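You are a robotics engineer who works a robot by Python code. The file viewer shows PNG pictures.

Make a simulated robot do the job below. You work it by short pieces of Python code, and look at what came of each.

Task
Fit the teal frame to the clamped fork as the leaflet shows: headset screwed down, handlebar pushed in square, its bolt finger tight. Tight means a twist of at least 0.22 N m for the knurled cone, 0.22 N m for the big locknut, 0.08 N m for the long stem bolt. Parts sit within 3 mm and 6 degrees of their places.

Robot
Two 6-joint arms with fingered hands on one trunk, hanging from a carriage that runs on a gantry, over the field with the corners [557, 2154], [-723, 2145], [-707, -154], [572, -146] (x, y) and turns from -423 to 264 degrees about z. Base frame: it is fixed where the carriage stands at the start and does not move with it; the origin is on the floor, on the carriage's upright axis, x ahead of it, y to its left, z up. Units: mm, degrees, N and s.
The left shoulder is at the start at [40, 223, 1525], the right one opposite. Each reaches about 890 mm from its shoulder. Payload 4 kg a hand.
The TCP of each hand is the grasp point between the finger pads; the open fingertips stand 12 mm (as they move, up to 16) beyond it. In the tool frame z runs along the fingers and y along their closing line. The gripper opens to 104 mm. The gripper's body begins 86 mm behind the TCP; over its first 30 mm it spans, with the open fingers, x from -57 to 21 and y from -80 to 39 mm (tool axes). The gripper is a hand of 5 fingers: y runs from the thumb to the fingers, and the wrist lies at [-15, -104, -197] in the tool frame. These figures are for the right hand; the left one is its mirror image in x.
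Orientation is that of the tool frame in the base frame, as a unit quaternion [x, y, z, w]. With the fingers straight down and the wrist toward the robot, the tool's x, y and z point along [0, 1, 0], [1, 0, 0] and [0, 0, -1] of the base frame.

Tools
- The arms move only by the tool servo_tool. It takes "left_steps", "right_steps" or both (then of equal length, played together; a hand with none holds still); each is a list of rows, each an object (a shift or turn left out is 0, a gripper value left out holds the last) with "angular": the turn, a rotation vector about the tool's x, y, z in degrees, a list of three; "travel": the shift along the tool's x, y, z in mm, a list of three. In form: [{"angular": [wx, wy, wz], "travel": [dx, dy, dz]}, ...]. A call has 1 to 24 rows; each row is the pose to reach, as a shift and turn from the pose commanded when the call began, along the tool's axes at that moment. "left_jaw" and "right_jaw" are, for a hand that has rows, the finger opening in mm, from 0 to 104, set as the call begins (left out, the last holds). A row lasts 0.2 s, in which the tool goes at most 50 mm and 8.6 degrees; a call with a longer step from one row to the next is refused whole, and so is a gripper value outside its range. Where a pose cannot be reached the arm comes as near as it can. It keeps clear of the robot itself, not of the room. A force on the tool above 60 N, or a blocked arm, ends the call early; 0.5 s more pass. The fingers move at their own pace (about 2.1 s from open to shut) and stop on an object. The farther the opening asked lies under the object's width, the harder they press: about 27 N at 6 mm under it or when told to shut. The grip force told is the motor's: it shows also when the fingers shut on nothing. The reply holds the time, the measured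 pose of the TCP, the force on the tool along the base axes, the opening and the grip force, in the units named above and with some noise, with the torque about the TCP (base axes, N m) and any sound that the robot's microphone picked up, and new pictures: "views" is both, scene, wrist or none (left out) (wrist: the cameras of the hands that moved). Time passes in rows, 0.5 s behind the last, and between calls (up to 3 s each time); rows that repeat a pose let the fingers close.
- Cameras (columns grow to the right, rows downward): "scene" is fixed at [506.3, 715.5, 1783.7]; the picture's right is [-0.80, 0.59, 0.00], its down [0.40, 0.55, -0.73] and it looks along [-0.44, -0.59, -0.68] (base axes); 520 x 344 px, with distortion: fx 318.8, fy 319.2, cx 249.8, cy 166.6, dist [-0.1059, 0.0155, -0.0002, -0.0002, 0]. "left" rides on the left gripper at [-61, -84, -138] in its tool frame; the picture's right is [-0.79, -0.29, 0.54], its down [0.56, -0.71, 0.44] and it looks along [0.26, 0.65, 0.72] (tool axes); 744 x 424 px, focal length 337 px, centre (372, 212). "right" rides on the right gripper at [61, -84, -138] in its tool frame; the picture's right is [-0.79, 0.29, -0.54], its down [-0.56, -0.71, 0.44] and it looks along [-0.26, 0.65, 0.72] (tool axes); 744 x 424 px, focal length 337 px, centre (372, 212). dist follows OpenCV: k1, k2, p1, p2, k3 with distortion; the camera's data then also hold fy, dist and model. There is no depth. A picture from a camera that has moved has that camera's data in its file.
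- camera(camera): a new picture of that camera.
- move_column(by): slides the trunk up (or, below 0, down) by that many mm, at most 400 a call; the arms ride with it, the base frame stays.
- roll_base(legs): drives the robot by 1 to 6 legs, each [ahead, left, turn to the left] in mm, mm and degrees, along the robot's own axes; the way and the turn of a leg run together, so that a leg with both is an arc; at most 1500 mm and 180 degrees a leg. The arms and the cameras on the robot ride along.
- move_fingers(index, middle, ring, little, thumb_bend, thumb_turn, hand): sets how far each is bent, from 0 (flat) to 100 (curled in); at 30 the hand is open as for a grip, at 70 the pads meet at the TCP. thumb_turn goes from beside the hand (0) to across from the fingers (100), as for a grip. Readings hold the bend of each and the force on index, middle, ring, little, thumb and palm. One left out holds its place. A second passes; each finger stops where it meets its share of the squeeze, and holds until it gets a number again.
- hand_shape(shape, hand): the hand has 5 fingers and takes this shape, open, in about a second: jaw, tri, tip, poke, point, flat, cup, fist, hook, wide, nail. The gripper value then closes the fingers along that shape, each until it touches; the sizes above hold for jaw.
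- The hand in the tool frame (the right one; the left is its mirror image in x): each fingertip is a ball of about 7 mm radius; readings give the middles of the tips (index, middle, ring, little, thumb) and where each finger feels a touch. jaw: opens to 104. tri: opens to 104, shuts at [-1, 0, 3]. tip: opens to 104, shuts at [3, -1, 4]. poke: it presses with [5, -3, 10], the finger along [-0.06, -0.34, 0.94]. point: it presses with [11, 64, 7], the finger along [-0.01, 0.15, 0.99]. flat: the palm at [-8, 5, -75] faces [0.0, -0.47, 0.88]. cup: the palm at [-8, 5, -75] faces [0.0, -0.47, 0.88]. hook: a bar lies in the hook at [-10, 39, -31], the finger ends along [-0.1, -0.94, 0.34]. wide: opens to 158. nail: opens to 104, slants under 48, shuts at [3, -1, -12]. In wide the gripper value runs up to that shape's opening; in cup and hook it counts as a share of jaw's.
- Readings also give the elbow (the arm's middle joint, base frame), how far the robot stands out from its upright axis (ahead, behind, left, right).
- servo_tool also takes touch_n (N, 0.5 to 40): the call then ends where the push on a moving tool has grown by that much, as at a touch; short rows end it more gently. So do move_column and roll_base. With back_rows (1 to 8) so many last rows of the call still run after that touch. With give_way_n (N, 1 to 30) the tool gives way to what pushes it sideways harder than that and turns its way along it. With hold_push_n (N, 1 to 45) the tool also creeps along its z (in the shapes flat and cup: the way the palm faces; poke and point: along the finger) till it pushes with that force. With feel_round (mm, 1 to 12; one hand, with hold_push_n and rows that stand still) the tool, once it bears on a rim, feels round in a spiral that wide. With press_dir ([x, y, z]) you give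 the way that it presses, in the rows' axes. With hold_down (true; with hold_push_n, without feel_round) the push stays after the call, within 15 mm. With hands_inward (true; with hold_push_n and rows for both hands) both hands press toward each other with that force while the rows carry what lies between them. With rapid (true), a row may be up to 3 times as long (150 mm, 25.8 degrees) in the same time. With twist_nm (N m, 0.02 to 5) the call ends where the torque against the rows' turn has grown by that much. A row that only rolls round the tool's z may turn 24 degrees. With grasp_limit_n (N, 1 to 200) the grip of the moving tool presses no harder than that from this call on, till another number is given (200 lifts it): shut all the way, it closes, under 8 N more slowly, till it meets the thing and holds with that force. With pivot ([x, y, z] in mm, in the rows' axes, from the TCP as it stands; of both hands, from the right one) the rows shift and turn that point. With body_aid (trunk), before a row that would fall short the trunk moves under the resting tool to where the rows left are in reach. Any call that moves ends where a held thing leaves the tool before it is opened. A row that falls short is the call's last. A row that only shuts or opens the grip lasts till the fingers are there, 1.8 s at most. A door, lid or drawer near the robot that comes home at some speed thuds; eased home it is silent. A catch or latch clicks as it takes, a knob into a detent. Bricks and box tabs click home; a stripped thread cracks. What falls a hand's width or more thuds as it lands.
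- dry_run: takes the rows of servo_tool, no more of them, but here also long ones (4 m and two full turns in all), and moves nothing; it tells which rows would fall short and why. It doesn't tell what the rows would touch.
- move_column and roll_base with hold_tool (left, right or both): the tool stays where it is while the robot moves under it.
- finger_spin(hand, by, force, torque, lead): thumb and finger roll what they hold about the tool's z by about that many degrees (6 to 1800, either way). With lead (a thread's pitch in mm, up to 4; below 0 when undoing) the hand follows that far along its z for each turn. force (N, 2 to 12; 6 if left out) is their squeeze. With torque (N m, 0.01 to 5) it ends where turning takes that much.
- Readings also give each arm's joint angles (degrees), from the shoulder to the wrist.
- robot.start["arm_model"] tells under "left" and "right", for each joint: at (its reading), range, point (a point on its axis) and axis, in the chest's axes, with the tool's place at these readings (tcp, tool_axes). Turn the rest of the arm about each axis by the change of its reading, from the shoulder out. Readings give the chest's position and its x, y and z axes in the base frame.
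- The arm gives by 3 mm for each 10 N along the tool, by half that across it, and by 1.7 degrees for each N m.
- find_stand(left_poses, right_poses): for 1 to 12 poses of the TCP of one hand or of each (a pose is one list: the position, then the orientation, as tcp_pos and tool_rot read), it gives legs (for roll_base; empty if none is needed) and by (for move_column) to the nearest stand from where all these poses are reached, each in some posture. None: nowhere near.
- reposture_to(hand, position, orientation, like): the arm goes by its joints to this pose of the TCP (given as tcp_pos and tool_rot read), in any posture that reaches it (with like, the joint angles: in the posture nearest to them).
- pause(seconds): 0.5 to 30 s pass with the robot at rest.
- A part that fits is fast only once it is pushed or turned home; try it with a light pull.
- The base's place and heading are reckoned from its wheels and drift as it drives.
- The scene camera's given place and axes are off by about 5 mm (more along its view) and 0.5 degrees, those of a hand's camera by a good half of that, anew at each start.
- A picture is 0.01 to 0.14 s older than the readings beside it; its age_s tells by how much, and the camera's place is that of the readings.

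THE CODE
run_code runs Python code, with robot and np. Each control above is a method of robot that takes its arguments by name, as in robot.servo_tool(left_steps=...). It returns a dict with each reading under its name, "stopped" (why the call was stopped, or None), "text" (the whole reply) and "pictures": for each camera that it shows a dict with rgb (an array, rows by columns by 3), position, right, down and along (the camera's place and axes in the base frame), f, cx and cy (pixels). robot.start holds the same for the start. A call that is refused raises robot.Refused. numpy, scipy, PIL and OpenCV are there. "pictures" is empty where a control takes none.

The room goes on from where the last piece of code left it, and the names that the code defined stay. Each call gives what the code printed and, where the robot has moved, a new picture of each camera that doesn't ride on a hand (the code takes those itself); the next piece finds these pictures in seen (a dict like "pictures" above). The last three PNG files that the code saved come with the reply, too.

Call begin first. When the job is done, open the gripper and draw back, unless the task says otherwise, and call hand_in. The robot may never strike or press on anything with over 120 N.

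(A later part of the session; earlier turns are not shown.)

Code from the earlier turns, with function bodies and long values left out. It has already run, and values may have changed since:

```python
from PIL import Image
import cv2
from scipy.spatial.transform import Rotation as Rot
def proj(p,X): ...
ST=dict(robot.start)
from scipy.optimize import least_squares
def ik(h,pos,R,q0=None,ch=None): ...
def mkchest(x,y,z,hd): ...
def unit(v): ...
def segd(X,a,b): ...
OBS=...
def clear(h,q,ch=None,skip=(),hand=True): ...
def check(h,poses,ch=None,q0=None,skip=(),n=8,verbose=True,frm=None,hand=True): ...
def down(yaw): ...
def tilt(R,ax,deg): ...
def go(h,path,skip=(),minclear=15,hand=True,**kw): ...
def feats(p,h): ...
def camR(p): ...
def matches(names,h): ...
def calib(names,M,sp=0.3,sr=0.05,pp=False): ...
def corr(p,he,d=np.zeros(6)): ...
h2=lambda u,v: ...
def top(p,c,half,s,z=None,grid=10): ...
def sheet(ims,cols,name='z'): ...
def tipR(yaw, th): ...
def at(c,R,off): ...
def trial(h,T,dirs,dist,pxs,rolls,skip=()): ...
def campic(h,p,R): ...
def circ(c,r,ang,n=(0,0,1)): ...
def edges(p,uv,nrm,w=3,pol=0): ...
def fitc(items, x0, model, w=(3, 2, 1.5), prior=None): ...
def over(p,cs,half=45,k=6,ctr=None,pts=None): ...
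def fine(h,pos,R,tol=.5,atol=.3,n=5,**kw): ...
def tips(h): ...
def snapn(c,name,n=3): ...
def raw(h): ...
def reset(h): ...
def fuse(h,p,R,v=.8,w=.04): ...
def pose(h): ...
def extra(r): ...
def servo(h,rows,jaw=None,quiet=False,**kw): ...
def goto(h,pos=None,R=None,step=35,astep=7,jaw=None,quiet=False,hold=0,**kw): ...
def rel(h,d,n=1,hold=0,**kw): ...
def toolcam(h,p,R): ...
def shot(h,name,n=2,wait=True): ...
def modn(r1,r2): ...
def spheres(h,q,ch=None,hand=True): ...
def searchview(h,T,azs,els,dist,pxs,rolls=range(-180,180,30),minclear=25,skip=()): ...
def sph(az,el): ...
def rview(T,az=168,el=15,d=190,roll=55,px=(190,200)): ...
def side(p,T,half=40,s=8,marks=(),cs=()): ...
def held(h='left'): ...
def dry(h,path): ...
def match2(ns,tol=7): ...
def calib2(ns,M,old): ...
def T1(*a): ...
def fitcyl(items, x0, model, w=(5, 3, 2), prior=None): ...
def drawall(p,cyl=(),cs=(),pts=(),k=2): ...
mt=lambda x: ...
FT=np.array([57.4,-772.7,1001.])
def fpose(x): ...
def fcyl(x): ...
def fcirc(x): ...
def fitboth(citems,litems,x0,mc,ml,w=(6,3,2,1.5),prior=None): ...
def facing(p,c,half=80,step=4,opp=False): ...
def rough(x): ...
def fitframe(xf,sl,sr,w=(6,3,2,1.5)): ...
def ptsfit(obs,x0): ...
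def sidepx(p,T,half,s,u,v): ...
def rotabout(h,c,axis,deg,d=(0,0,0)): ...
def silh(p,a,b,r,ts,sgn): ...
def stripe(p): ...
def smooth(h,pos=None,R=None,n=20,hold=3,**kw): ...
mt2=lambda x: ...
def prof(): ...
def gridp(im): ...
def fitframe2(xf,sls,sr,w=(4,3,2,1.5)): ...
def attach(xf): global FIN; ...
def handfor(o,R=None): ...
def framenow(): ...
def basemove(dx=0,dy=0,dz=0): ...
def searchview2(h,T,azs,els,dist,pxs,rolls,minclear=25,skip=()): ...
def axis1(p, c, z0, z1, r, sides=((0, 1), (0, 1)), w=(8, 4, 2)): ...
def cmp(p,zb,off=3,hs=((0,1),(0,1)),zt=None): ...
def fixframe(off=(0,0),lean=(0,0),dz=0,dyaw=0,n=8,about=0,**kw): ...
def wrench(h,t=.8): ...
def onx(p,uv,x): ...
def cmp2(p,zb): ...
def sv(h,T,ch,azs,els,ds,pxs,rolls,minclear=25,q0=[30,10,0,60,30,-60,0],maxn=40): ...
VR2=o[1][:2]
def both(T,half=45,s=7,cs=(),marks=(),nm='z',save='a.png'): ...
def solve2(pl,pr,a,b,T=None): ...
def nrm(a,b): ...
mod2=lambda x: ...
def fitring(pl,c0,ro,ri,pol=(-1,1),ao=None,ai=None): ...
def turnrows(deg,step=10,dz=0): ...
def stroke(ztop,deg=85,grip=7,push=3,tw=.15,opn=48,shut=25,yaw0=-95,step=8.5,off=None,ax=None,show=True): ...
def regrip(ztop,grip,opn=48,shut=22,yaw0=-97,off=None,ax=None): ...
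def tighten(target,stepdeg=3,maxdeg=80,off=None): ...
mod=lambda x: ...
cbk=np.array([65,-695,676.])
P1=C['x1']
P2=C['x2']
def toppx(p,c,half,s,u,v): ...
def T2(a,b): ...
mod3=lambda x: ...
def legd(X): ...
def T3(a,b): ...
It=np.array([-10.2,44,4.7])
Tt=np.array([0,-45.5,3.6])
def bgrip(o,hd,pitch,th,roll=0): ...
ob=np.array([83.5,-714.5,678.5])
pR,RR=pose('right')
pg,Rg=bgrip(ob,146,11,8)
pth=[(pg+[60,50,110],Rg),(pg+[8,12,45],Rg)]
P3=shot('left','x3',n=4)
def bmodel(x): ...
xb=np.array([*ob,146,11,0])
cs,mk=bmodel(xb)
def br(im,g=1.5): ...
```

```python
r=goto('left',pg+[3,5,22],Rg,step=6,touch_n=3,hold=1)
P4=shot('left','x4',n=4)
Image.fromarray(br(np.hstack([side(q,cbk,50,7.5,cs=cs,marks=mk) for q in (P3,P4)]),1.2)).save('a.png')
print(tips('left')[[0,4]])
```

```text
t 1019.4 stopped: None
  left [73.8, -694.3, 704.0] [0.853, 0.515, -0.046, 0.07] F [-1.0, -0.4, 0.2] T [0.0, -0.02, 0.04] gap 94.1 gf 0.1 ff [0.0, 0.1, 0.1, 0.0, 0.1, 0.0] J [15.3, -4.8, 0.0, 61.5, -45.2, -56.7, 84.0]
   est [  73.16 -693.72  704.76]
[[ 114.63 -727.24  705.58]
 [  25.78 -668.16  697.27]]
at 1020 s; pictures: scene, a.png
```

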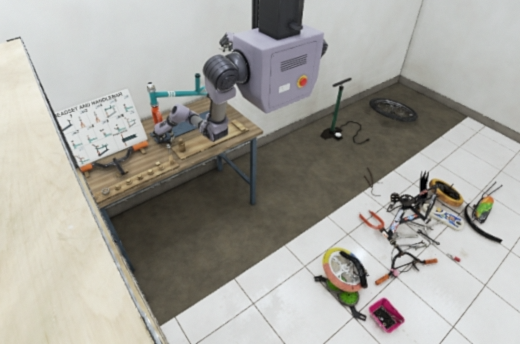

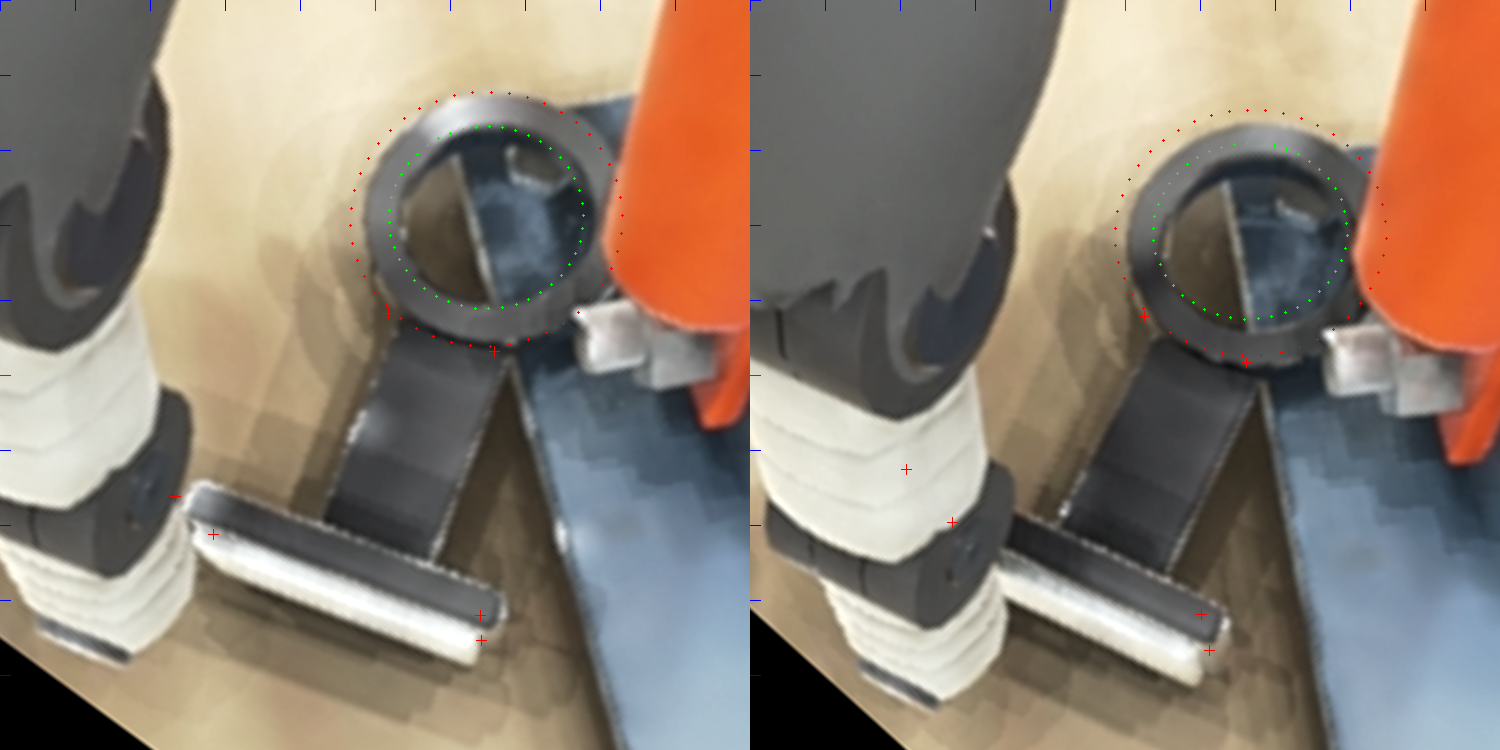

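```python
F_={'P1':(P1,{'c':toppx(P1,cbk,55,10,358,322),'f':toppx(P1,cbk,55,10,962,412),'n':toppx(P1,cbk,55,10,735,752),'nb':toppx(P1,cbk,55,10,668,832)}),
'P2':(P2,{'c':sidepx(P2,cbk,55,10,298,512),'f':sidepx(P2,cbk,55,10,843,355),'n':sidepx(P2,cbk,55,10,877,490),'nb':sidepx(P2,cbk,55,10,815,740)}),
'P3':(P3,{'c':sidepx(P3,cbk,50,7.5,499,220),'f':sidepx(P3,cbk,50,7.5,500,612),'n':sidepx(P3,cbk,50,7.5,190,497)}),
'P4':(P4,{'c':sidepx(P4,cbk,50,7.5,512,245),'f':sidepx(P4,cbk,50,7.5,472,628)})}
def resb(x):
    R=Rot.from_euler('ZYX',x[3:6],degrees=True).as_matrix();o=x[:3];L,H,Hb,W=x[6:10]
    M={'c':o+R@[0,0,2.5],'f':o+R@[L,W,H],'n':o+R@[L,-W,H],'nb':o+R@[L,-W,Hb]};out=[]
    for i,(k,(p,d)) in enumerate(F_.items()):
        s=x[10+3*i:13+3*i]
        for n_,uv in d.items(): out+=list((proj(p,(M[n_]+s)[None])[0]-uv)/.7)
        out+=list(s/(1.5 if i<2 else .7))
    out.append((x[4]-11)/2);out.append((M['nb'][2]-665)/1.5)
    return np.array(out)
s=least_squares(resb,np.r_[xb,53,21,-6,19.5,np.zeros(12)]);print(s.x[:10],s.x[10:].reshape(4,3),np.abs(s.fun).max())
xb=s.x[:6];cs,mk=bmodel(xb)
```

```text
[  83.59 -716.4   675.59  146.33   10.23   -0.5    53.62   23.17   -3.     19.57] [[ 1.07 -0.71 -0.59]
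 [-0.2   1.61 -0.95]
 [ 0.53 -0.16  0.24]
 [-0.72 -0.03 -0.28]] 1.1416676812690032
at 1020 s; pictures: none, as the robot has not moved
```

```python
def bgrip(o,hd,pitch,th,roll=0,hT=13):
    Rb_=Rot.from_euler('ZYX',[hd,pitch,roll],degrees=True).as_matrix()
    Iw=o+Rb_@[-25,0,0.3];Tw=o+Rb_@[64.5,0,hT]
    uw=unit(Iw-Tw);zw=-Rb_[:,2];zw=unit(zw-uw*(zw@uw));W=np.column_stack([np.cross(uw,zw),uw,zw])
    ut=unit(It-Tt);zt=unit(np.array([0,0,1.])-ut*ut[2]);G=np.column_stack([np.cross(ut,zt),ut,zt])
    R=tilt(W,'y',-th)@G.T
    return (Iw+Tw)/2-R@(It+Tt)/2,R
pg,Rg=bgrip(xb[:3],xb[3],xb[4],10,xb[5])
r=goto('left',pg+[0,0,15],Rg,step=5,touch_n=2.5,hold=1)
r=goto('left',pg,Rg,step=2.5,touch_n=2,hold=1)
P5=shot('left','x5',n=3);t=tips('left');print(t[[0,4]])
Image.fromarray(br(side(P5,cbk,62,8,cs=cs,marks=mk+[t[0],t[4]]),1.2)).save('a.png')
```

```text
t 1021.2 stopped: None
  left [71.3, -700.5, 696.2] [0.85, 0.52, -0.063, 0.057] F [-0.3, -0.5, -0.1] T [0.01, 0.03, 0.02] gap 94.1 gf 0.1 ff [0.0, 0.0, 0.0, 0.0, 0.0, 0.1] J [17.0, -4.4, 0.0, 58.8, -42.6, -56.0, 84.6]
   est [  70.   -700.28  696.71]
t 1022.8 stopped: None
  left [70.6, -700.4, 682.1] [0.85, 0.52, -0.063, 0.057] F [0.1, 0.7, 0.1] T [0.01, 0.03, 0.0] gap 94.1 gf 0.1 ff [0.1, 0.0, 0.0, 0.1, 0.0, 0.0] J [17.7, -4.1, 0.0, 54.7, -44.0, -53.4, 87.4]
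   est [  69.83 -700.26  681.93]
[[ 111.52 -733.28  680.81]
 [  22.   -674.77  676.85]]
at 1023 s; pictures: scene, a.png
```

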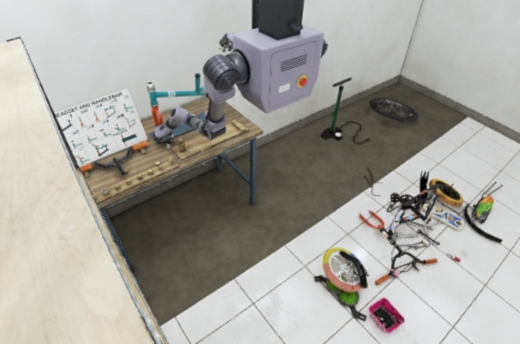

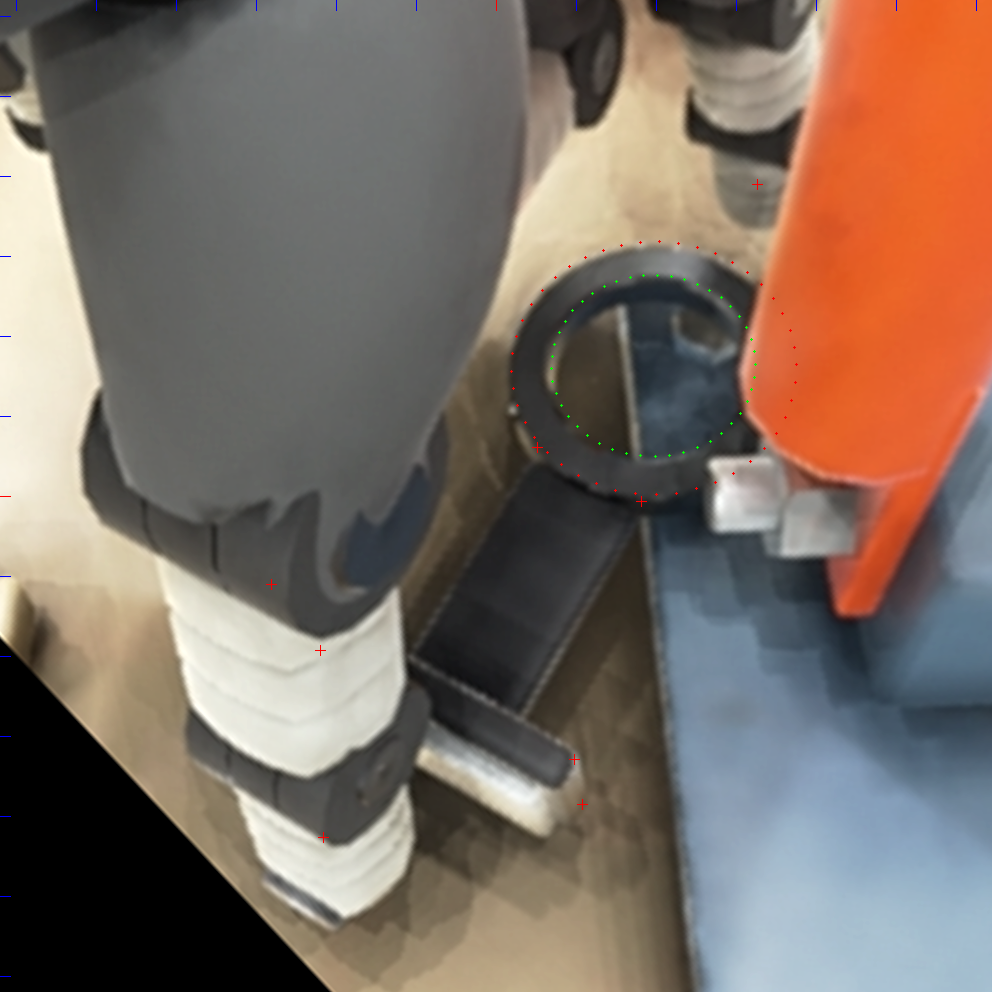

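```python
r=rel('left',[0,0,0],n=1,hold=12,jaw=55,grasp_limit_n=5)
t=tips('left');print(np.linalg.norm(t[0]-t[4]),ST['left_touch'],ST['left_fingertips'])
P6=shot('left','x6',n=3)
r=rel('left',[1.5,3,12],n=6,hold=1,touch_n=3)
P7=shot('left','x7',n=3)
cs2,mk2=bmodel(xb+[1.5,3,12,0,0,0])
Image.fromarray(br(np.hstack([side(P6,cbk,55,6.5,cs=cs,marks=mk),side(P7,cbk+[1.5,3,12],55,6.5,cs=cs2,marks=mk2)]),1.2)).save('a.png')
```

```text
t 1026.8 stopped: None
  left [70.5, -700.4, 682.2] [0.85, 0.52, -0.063, 0.057] F [0.0, 0.8, 0.5] T [-0.01, 0.01, 0.0] gap 73.1 gf 5.1 ff [4.2, 0.1, 0.0, 0.1, 4.4, 0.0] J [17.7, -4.1, 0.0, 54.7, -44.0, -53.4, 87.4]
   est [  69.92 -700.02  682.02]
87.78114831784787 [[-8.3, 40.2, 4.4], None, None, None, [-1.4, -37.8, 1.0]] [[-10.0, 43.6, 3.9], [10.2, -2.4, -56.5], [27.7, -4.7, -63.4], [43.0, -8.0, -69.5], [0.0, -43.6, 2.6]]
t 1028.9 stopped: None
  left [71.4, -696.4, 693.2] [0.85, 0.52, -0.063, 0.057] F [0.0, -0.8, -0.2] T [-0.01, -0.02, -0.02] gap 73.1 gf 5.0 ff [4.3, 0.1, 0.1, 0.0, 4.4, 0.0] J [16.6, -4.3, 0.0, 58.6, -42.8, -55.5, 85.1]
   est [  71.42 -696.9   693.85]
at 1029 s; pictures: scene, a.png
```

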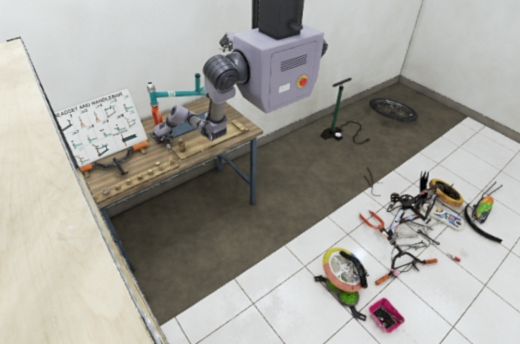

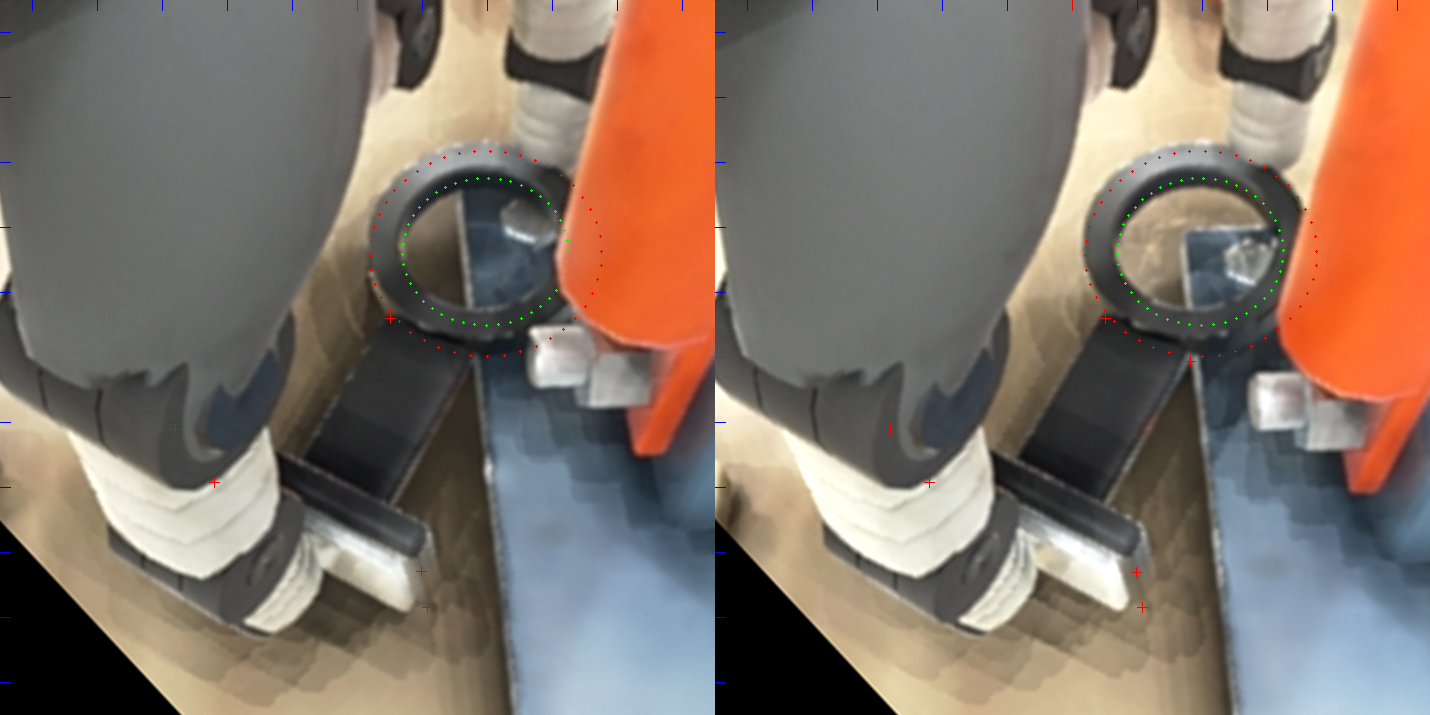

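```python
p0,R0=pose('left');BRK=(R0.T@(xb[:3]+[1.5,3,12]-p0),R0.T@Rot.from_euler('ZYX',xb[3:6],degrees=True).as_matrix())
r=rel('left',[14,16,14],n=6,touch_n=3)
r=go('left',[(p0+[70,60,90],R0),(np.array([170,-630,900.]),R0)],step=15,skip=('bench',),minclear=10)
P8=shot('left','x8',n=4)
def bnow():
    p0,R0=pose('left');return np.r_[p0+R0@BRK[0],Rot.from_matrix(R0@BRK[1]).as_euler('ZYX',degrees=True)]
x=bnow();cs2,mk2=bmodel(x);print(x)
Image.fromarray(br(side(P8,x[:3]+[-20,14,0],55,8,cs=cs2,marks=mk2),1.1)).save('a.png')
```

```text
t 1031.1 stopped: None
  left [86.5, -682.2, 708.6] [0.85, 0.52, -0.063, 0.057] F [0.3, -0.9, 0.0] T [-0.01, -0.01, -0.03] gap 73.1 gf 4.9 ff [4.3, 0.0, 0.1, 0.1, 4.3, 0.0] J [13.1, -3.0, 0.0, 66.8, -39.3, -58.5, 80.7]
   est [  85.88 -681.24  707.98]
check left err 0.0 margin 23 dq 13 clear (41, 'bar', 'f0') q [ 10.  11.   0. 108. -19. -91.  62.]
t 1035.0 stopped: None
  left [171.3, -630.0, 899.2] [0.85, 0.52, -0.064, 0.058] F [1.0, -0.4, -0.9] T [0.02, -0.04, 0.0] gap 73.0 gf 5.5 ff [4.2, 0.0, 0.1, 0.1, 4.2, 0.0] J [9.5, 11.1, 0.0, 108.3, -19.2, -91.3, 61.6]
[ 183.95 -645.79  893.31  146.38   10.24   -0.52]
at 1035 s; pictures: scene, a.png
```

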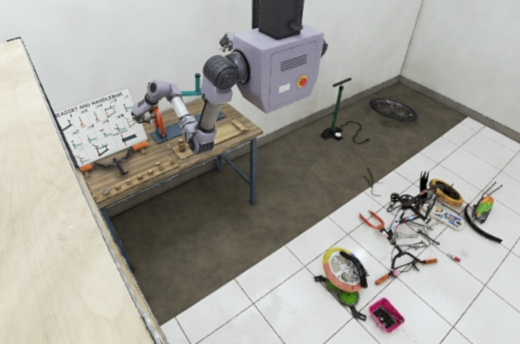

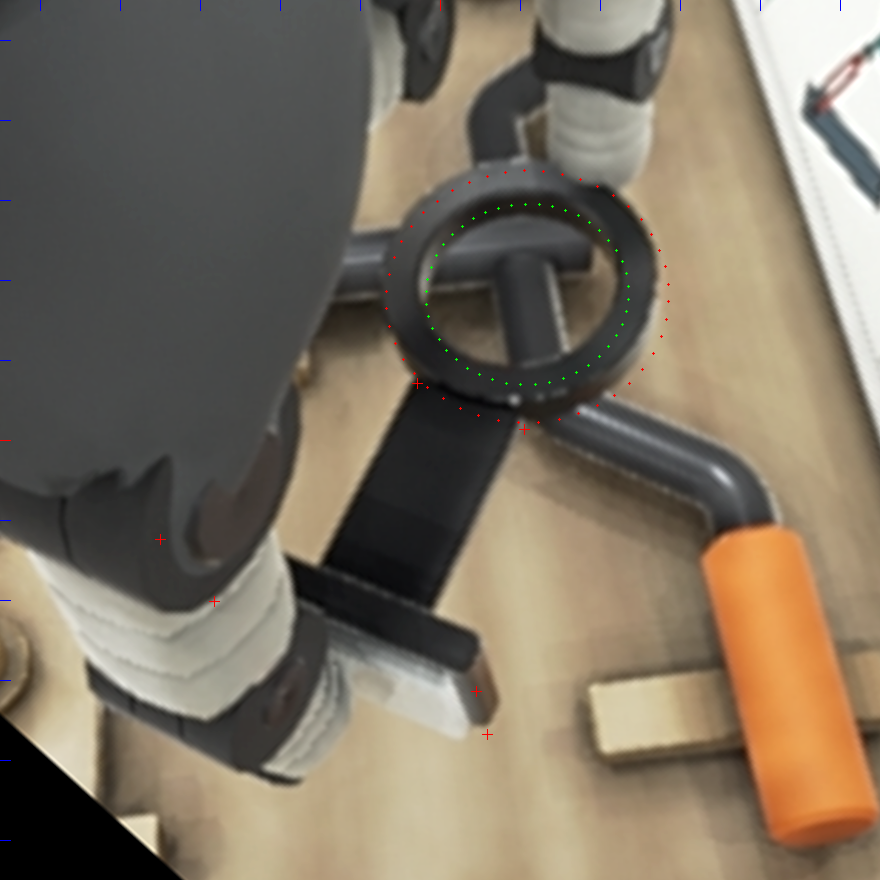

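```python
basemove(dx=91,dz=58)
def handforb(o,hd,pitch=0,roll=0):
    Rh=Rot.from_euler('ZYX',[hd,pitch,roll],degrees=True).as_matrix()@BRK[1].T
    return np.array(o,float)-Rh@BRK[0],Rh
pth=[handforb([170,-690,1040],110,8),handforb([56,-790,1045],76,5)]
r=go('left',pth,step=20,astep=5)
r=go('right',[VR2])
x=bnow();cs2,mk2=bmodel(x);print(x)
pl,pr=both(x[:3]+[5,20,5],half=50,s=7,cs=cs2,marks=mk2,nm='y1')
```

```text
base [-146.4, -134.0, -89.6] None [-148.8, -134.8, 1330.0]
chest moved [89.1  0.5 58.7]
left [ 0.66 -1.23 -0.63]
right [ 0.09  0.38 -1.59]
check left err 0.0 margin 14 dq 12 clear (43, 'fork', 'f0') q [ 41.  -2.   0.  89.  10. -96.   1.]
t 1042.9 stopped: None
  left [63.8, -770.2, 1053.2] [0.994, -0.061, -0.081, -0.034] F [0.8, -0.4, 0.0] T [-0.04, -0.02, 0.0] gap 73.0 gf 4.5 ff [4.1, 0.1, 0.0, 0.0, 4.1, 0.0] J [40.2, -2.1, 0.0, 89.8, 9.7, -96.8, 0.9]
check right err 0.0 margin 19 dq 9 clear (75, 'frame', 'f4') q [ 37.  -4.   0.  75.  76. -68. -79.]
t 1044.3 stopped: None
  right [-140.5, -805.8, 1068.1] [0.708, 0.541, 0.158, 0.427] F [0.4, -0.6, -0.1] T [-0.01, 0.01, -0.02] gap 0.0 gf 0.0 ff [0.1, 0.0, 0.0, 0.1, 0.1, 0.0] J [37.5, -4.2, 0.0, 74.7, 76.9, -68.5, -79.6]
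[  54.56 -788.92 1045.12   76.04    5.04   -0.01]
at 1045 s; pictures: scene, a.png
```

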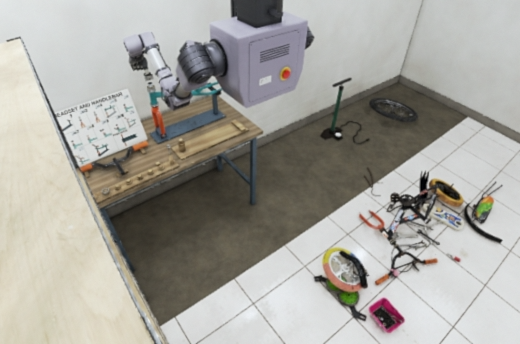

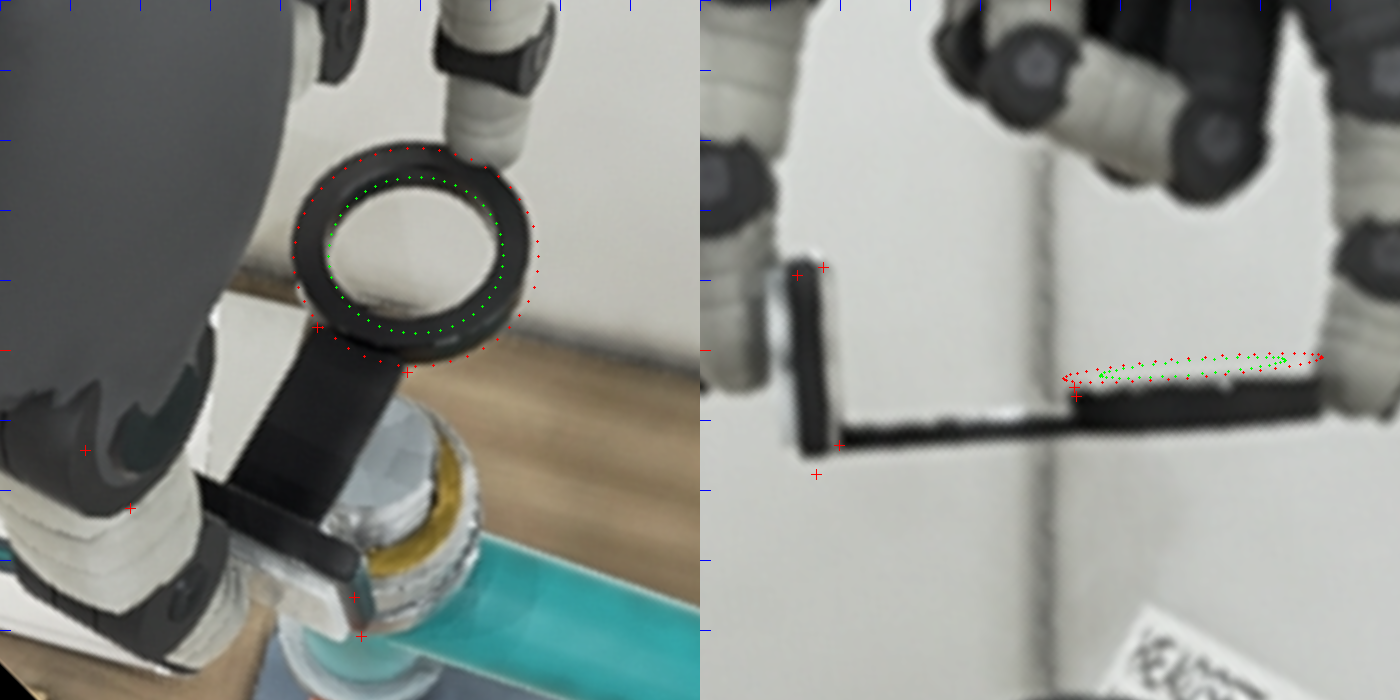

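```python
BRK=(BRK[0],BRK[1]@Rot.from_euler('y',-1.6,degrees=True).as_matrix())
pth=[handforb([56,-780,1040],40,0),handforb([56,-774,1025],0.5,0)]
print(dry('left',pth+[handforb([56,-774,984],0.5,0)])[:200])
r=go('left',pth,step=20,astep=5,skip=('fork',))
x=bnow();cs2,mk2=bmodel(x);print(x)
pl,pr=both(x[:3]+[0,0,-5],half=45,s=8,cs=cs2,marks=mk2,nm='y2')
```

```text
every row is in reach
left fingertips at the last pose, as now bent (base frame): [[31.0, -775.0, 985.0], [74.0, -799.0, 1048.0], [78.0, -817.0, 1053.0], [83.0, -833.0, 1055.0], [119.0, -774.0, 995.0]
check left err 0.0 margin 8 dq 17 clear (53, 'frame', 'f0') q [  68.    3.    0.   36.   33. -106.  -73.]
t 1049.2 stopped: None
  left [75.2, -780.2, 1032.6] [0.749, -0.655, -0.02, -0.098] F [-0.5, -0.2, -0.3] T [0.01, 0.01, 0.01] gap 73.0 gf 5.2 ff [4.1, 0.0, 0.0, 0.0, 4.3, 0.0] J [67.5, 2.9, 0.0, 36.2, 33.4, -106.7, -73.2]
[  56.03 -774.01 1024.31    0.49   -0.05    0.01]
at 1050 s; pictures: scene, a.png
```

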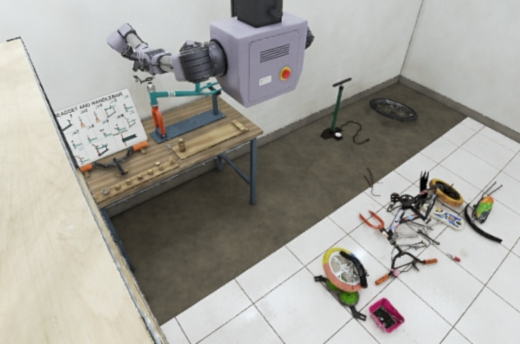

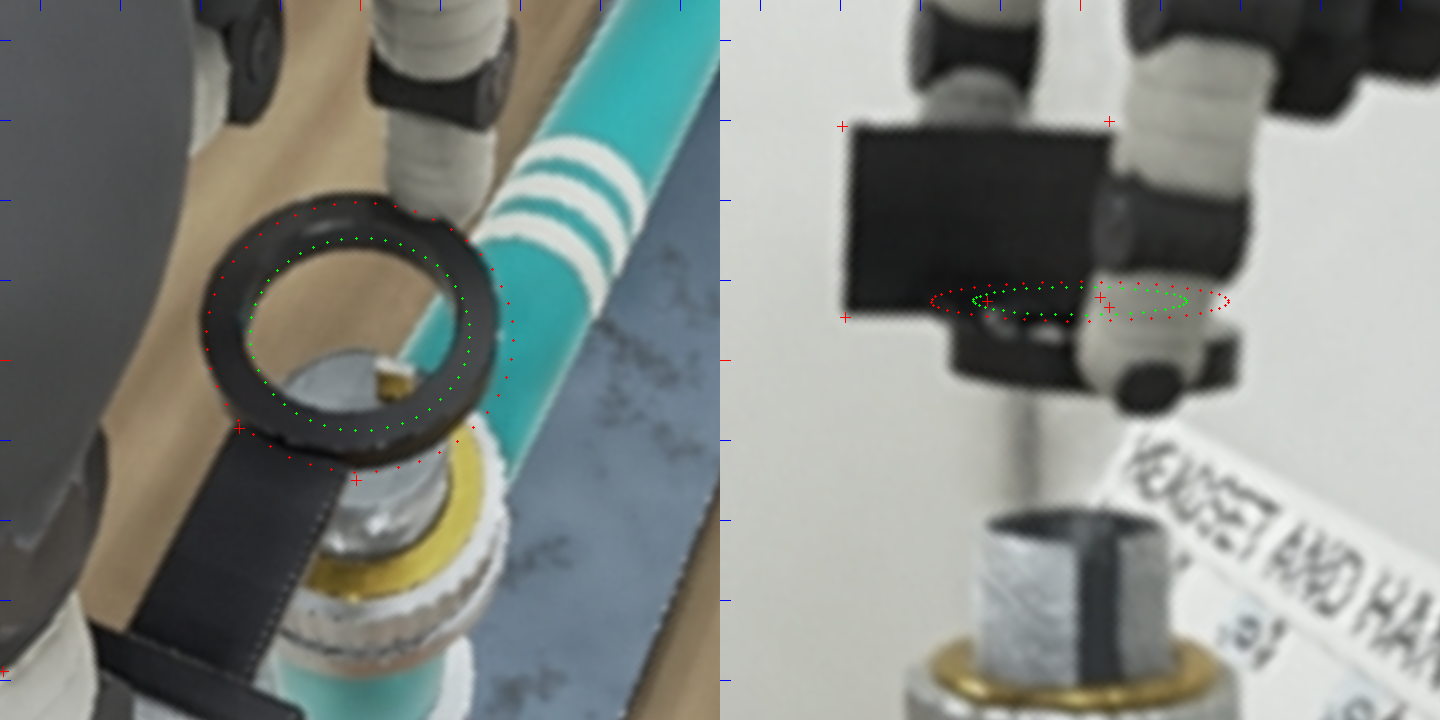

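```python
BRK=(BRK[0],BRK[1]@Rot.from_euler('ZYX',[1.8,0,3.1],degrees=True).as_matrix())
m=solve2(pl,pr,1.2,-2.7);print(m)
r=goto('left',*handforb([56+m[0],-774+m[1],1010],0.5,0),step=4,astep=1.5,hold=2)
x=bnow();cs2,mk2=bmodel(x);print(x)
pl,pr=both(FT+[0,0,3],half=32,s=11,nm='y3')
```

```text
[1.95 2.27]
t 1052.0 stopped: None
  left [76.4, -778.2, 1019.4] [0.74, -0.668, 0.0, -0.079] F [-0.5, 0.6, -1.0] T [-0.01, 0.03, 0.02] gap 75.5 gf 4.6 ff [3.9, 0.1, 0.0, 0.0, 3.9, 0.1] J [63.3, 3.0, 0.0, 42.6, 33.6, -106.9, -75.2]
   est [  76.74 -778.05 1019.46]
[  57.82 -771.77 1009.96    0.45   -0.05    0.02]
at 1052 s; pictures: scene, a.png
```

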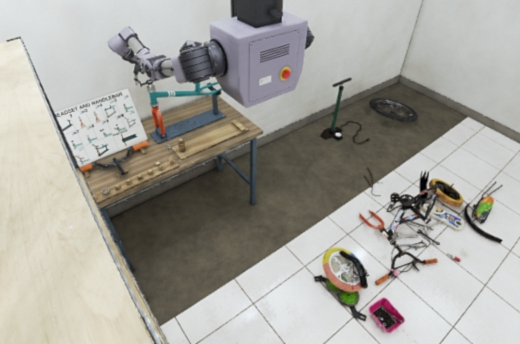

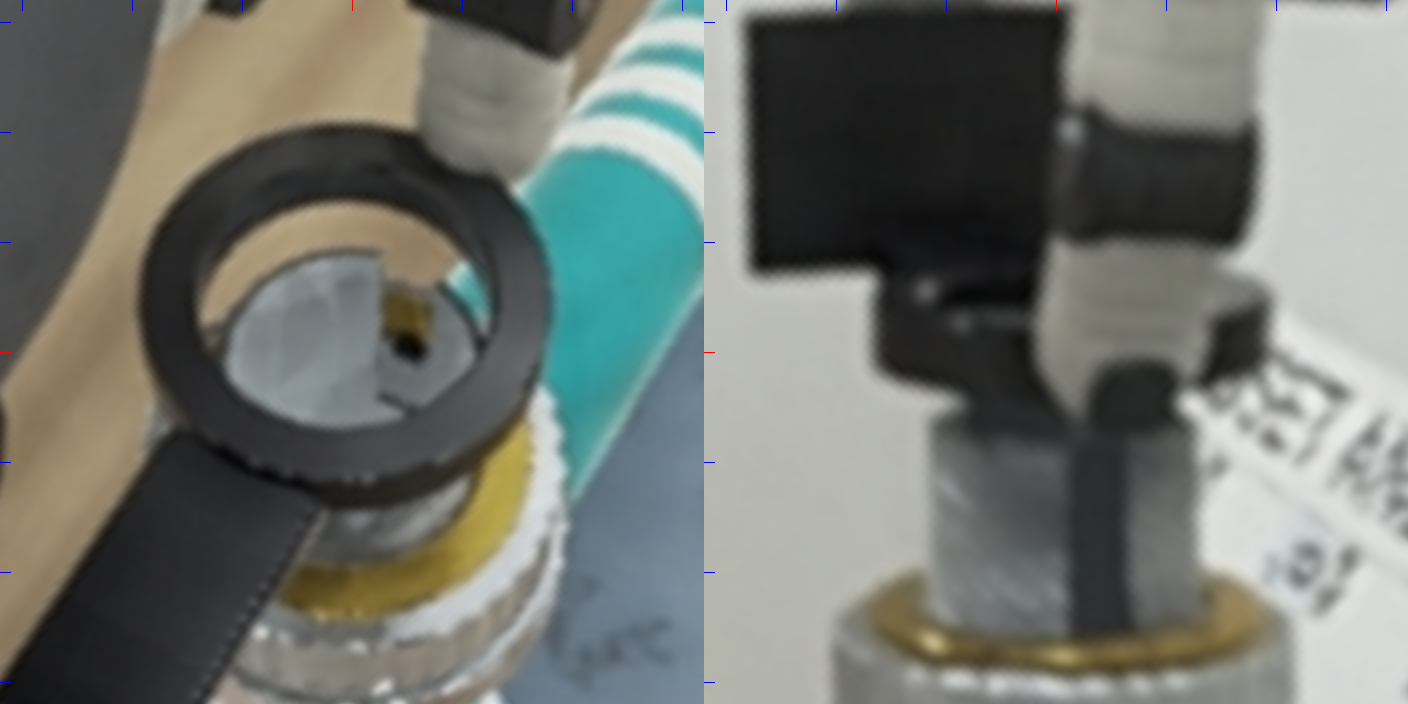

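```python
m=solve2(pl,pr,0.4,-0.8);print(m)
r=rel('left',[m[0],m[1],-3],n=3,hold=2,quiet=True)
pl,pr=both(FT+[0,0,2],half=32,s=11,nm='y4')
```

```text
[0.44 0.71]
at 1054 s; pictures: scene, a.png
```

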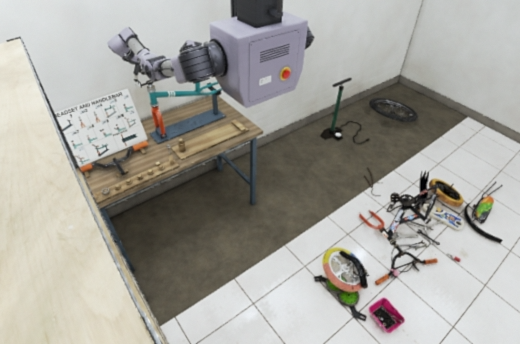

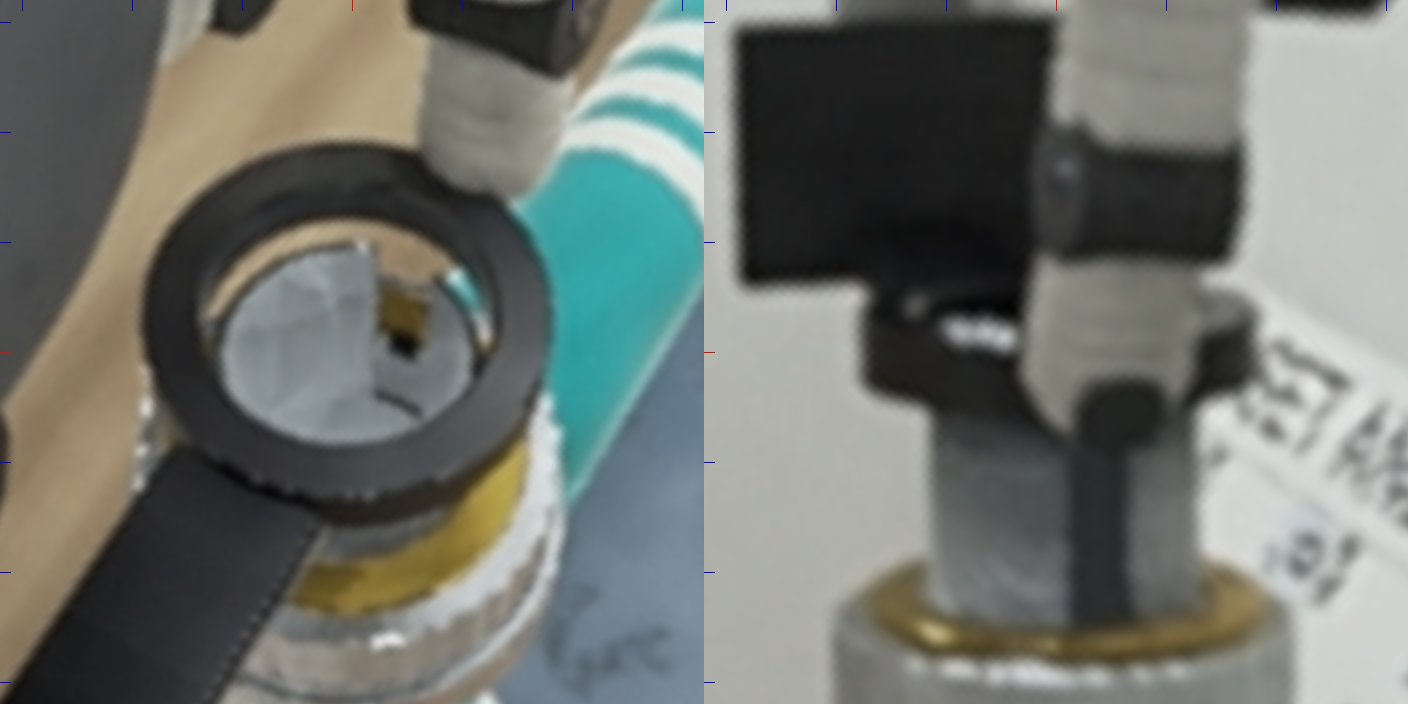

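```python
m=solve2(pl,pr,-0.1,0.2)
r=rel('left',[m[0],m[1],-9],n=10,hold=1,touch_n=1.5)
pl,pr=both(FT+[0,0,-5],half=32,s=11,nm='y5')
```

```text
t 1056.4 stopped: None
  left [77.1, -778.0, 1007.6] [0.74, -0.668, 0.0, -0.079] F [-0.2, -0.6, 0.3] T [-0.03, -0.01, -0.05] gap 75.4 gf 5.2 ff [4.3, 0.0, 0.0, 0.0, 3.9, 0.1] J [62.6, 3.1, 0.0, 41.6, 33.5, -105.6, -76.1]
   est [  77.5  -777.65 1007.85]
at 1057 s; pictures: scene, a.png
```

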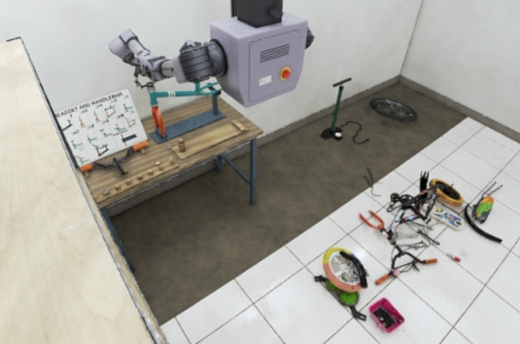

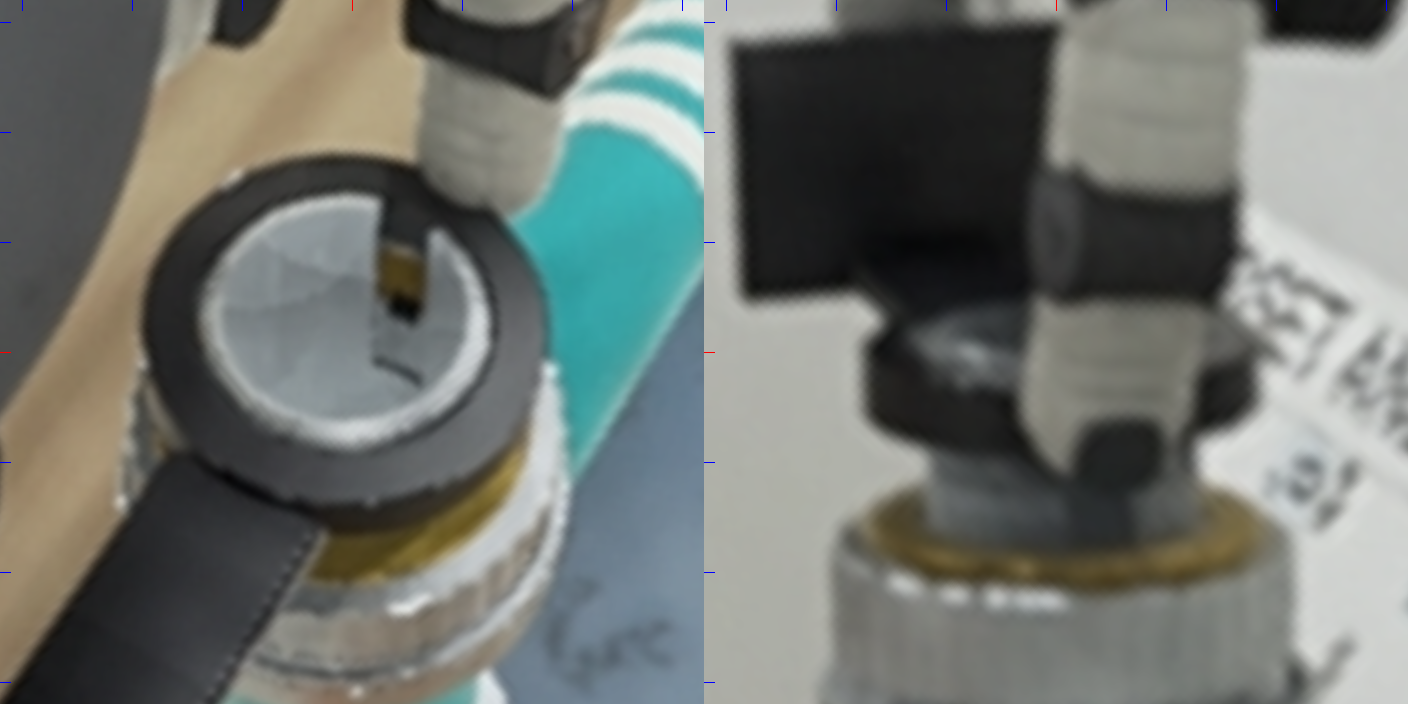

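```python
r=rel('left',[0,0,-15],n=16,hold=1,touch_n=2)
print(bnow(),ST['left_touch'])
pl,pr=both(FT+[0,0,-12],half=32,s=11,nm='y6')
```

```text
t 1060.1 stopped: stopped in row 13 (left hand): the force on the tool changed by as much as was asked; the commanded pose now lies on the row's line, as far along as the tool got
  left [76.6, -777.0, 996.9] [0.74, -0.668, 0.0, -0.079] F [-0.4, -0.5, 1.6] T [-0.03, 0.08, 0.01] gap 75.4 gf 5.3 ff [4.0, 0.0, 0.0, 0.0, 4.1, 0.0] J [62.4, 3.1, 0.0, 40.0, 33.3, -104.1, -77.0]
   est [  77.49 -777.52  996.9 ]
   >> ["stopped in row 13 (left hand): the force on the tool changed by as much as was asked; the commanded pose now lies on the row's line, as far along as the tool got"]
[  58.58 -771.22  987.39    0.41   -0.07    0.06] [[-8.4, 38.9, 4.7], None, None, None, [-0.2, -39.0, 0.6]]
at 1061 s; pictures: scene, a.png
```

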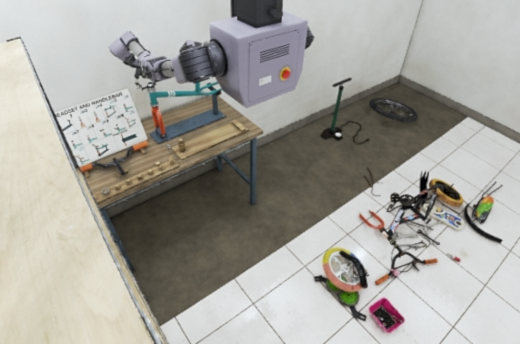

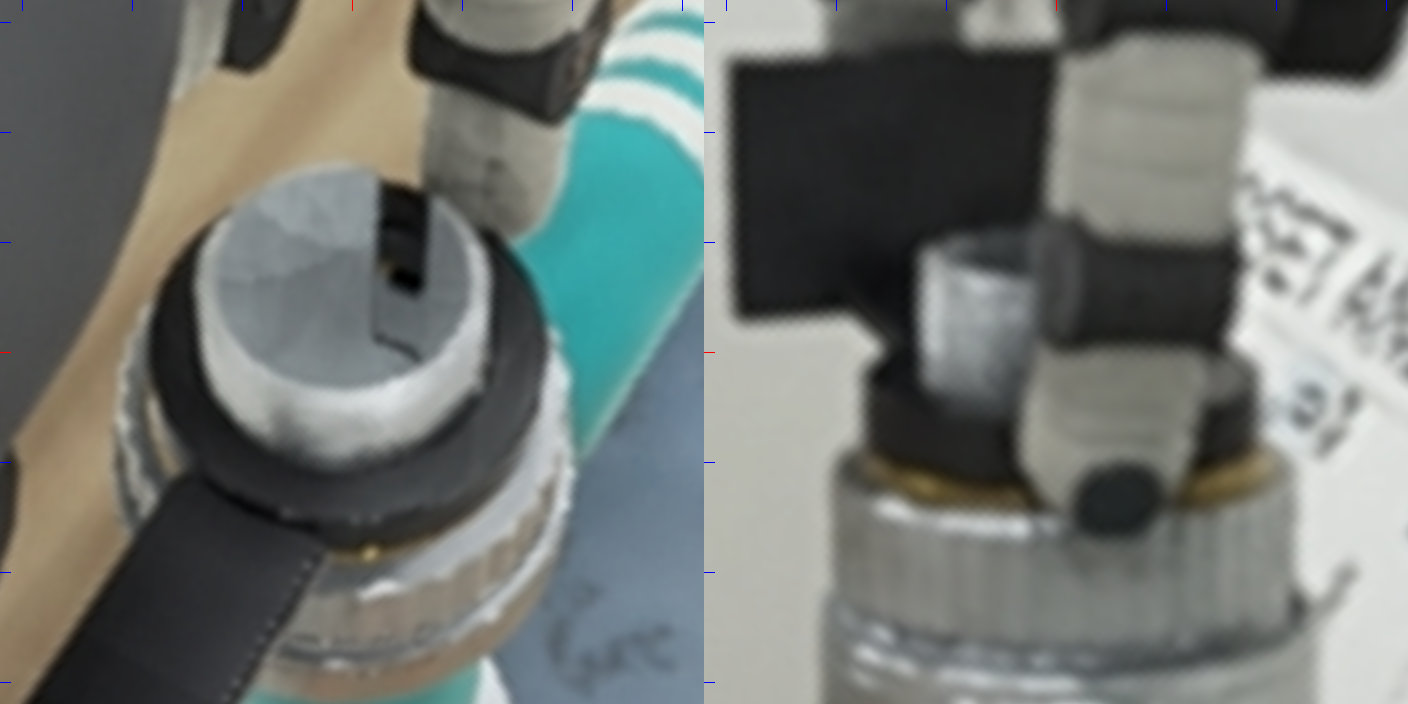

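```python
r=rel('left',[0,0,-0.8],n=2,hold=2)
pl=shot('left','y7',n=3)
im=top(pl,[60,-774,985.5],70,7)
cv2.line(im,(0,490),(979,490),(255,0,0),1)
Image.fromarray(br(im,1.3)).save('a.png')
```

```text
t 1061.6 stopped: None
  left [76.8, -777.7, 996.4] [0.74, -0.668, 0.0, -0.079] F [1.5, -1.1, 2.4] T [-0.01, 0.0, -0.01] gap 77.2 gf 4.8 ff [3.4, 0.0, 0.1, 0.1, 4.9, 0.1] J [62.1, 3.0, 0.0, 40.7, 33.2, -104.3, -76.8]
   est [  77.24 -777.13  996.4 ]
at 1062 s; pictures: scene, a.png
```

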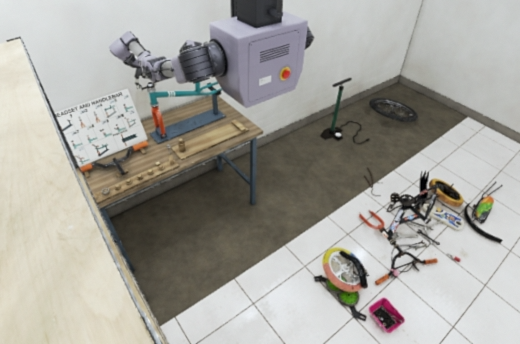

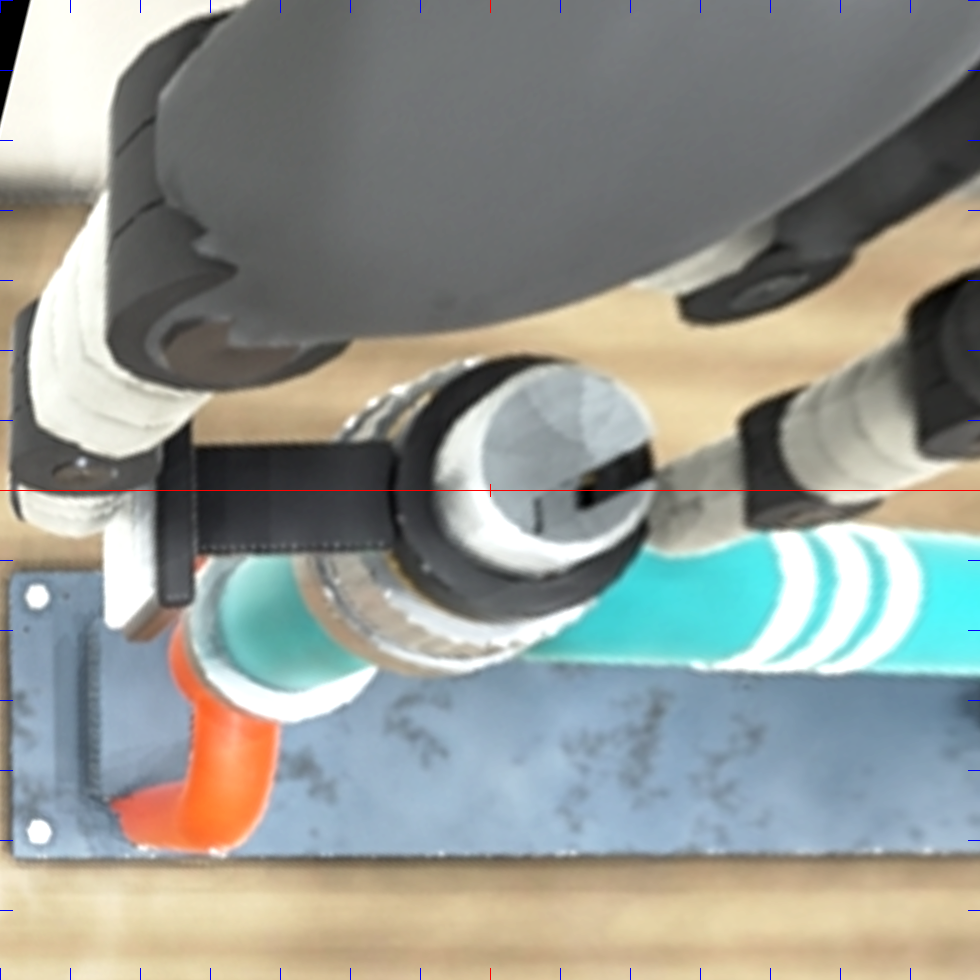

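```python
r=rel('left',[0,0,0.3],n=1,hold=5,jaw=90)
r=rel('left',[0,0,45],n=5,hold=1,touch_n=3)
pl,pr=both(FT+[15,0,-10],half=50,s=7,nm='y8')
```

```text
t 1064.3 stopped: None
  left [74.8, -777.2, 997.1] [0.74, -0.668, 0.0, -0.079] F [-0.3, -0.4, 0.3] T [-0.01, -0.02, -0.01] gap 89.2 gf 0.1 ff [0.1, 0.0, 0.1, 0.0, 0.1, 0.0] J [62.0, 2.9, 0.0, 40.8, 33.2, -104.3, -76.8]
   est [  76.52 -776.96  996.99]
t 1066.5 stopped: None
  left [75.8, -778.0, 1044.0] [0.74, -0.668, -0.001, -0.078] F [0.2, -0.1, 0.6] T [0.02, -0.01, 0.01] gap 89.2 gf 0.2 ff [0.0, 0.0, 0.0, 0.0, 0.1, 0.1] J [63.5, 3.0, 0.0, 46.5, 34.4, -110.3, -72.8]
   est [  76.31 -777.26 1042.58]
at 1067 s; pictures: scene, a.png
```

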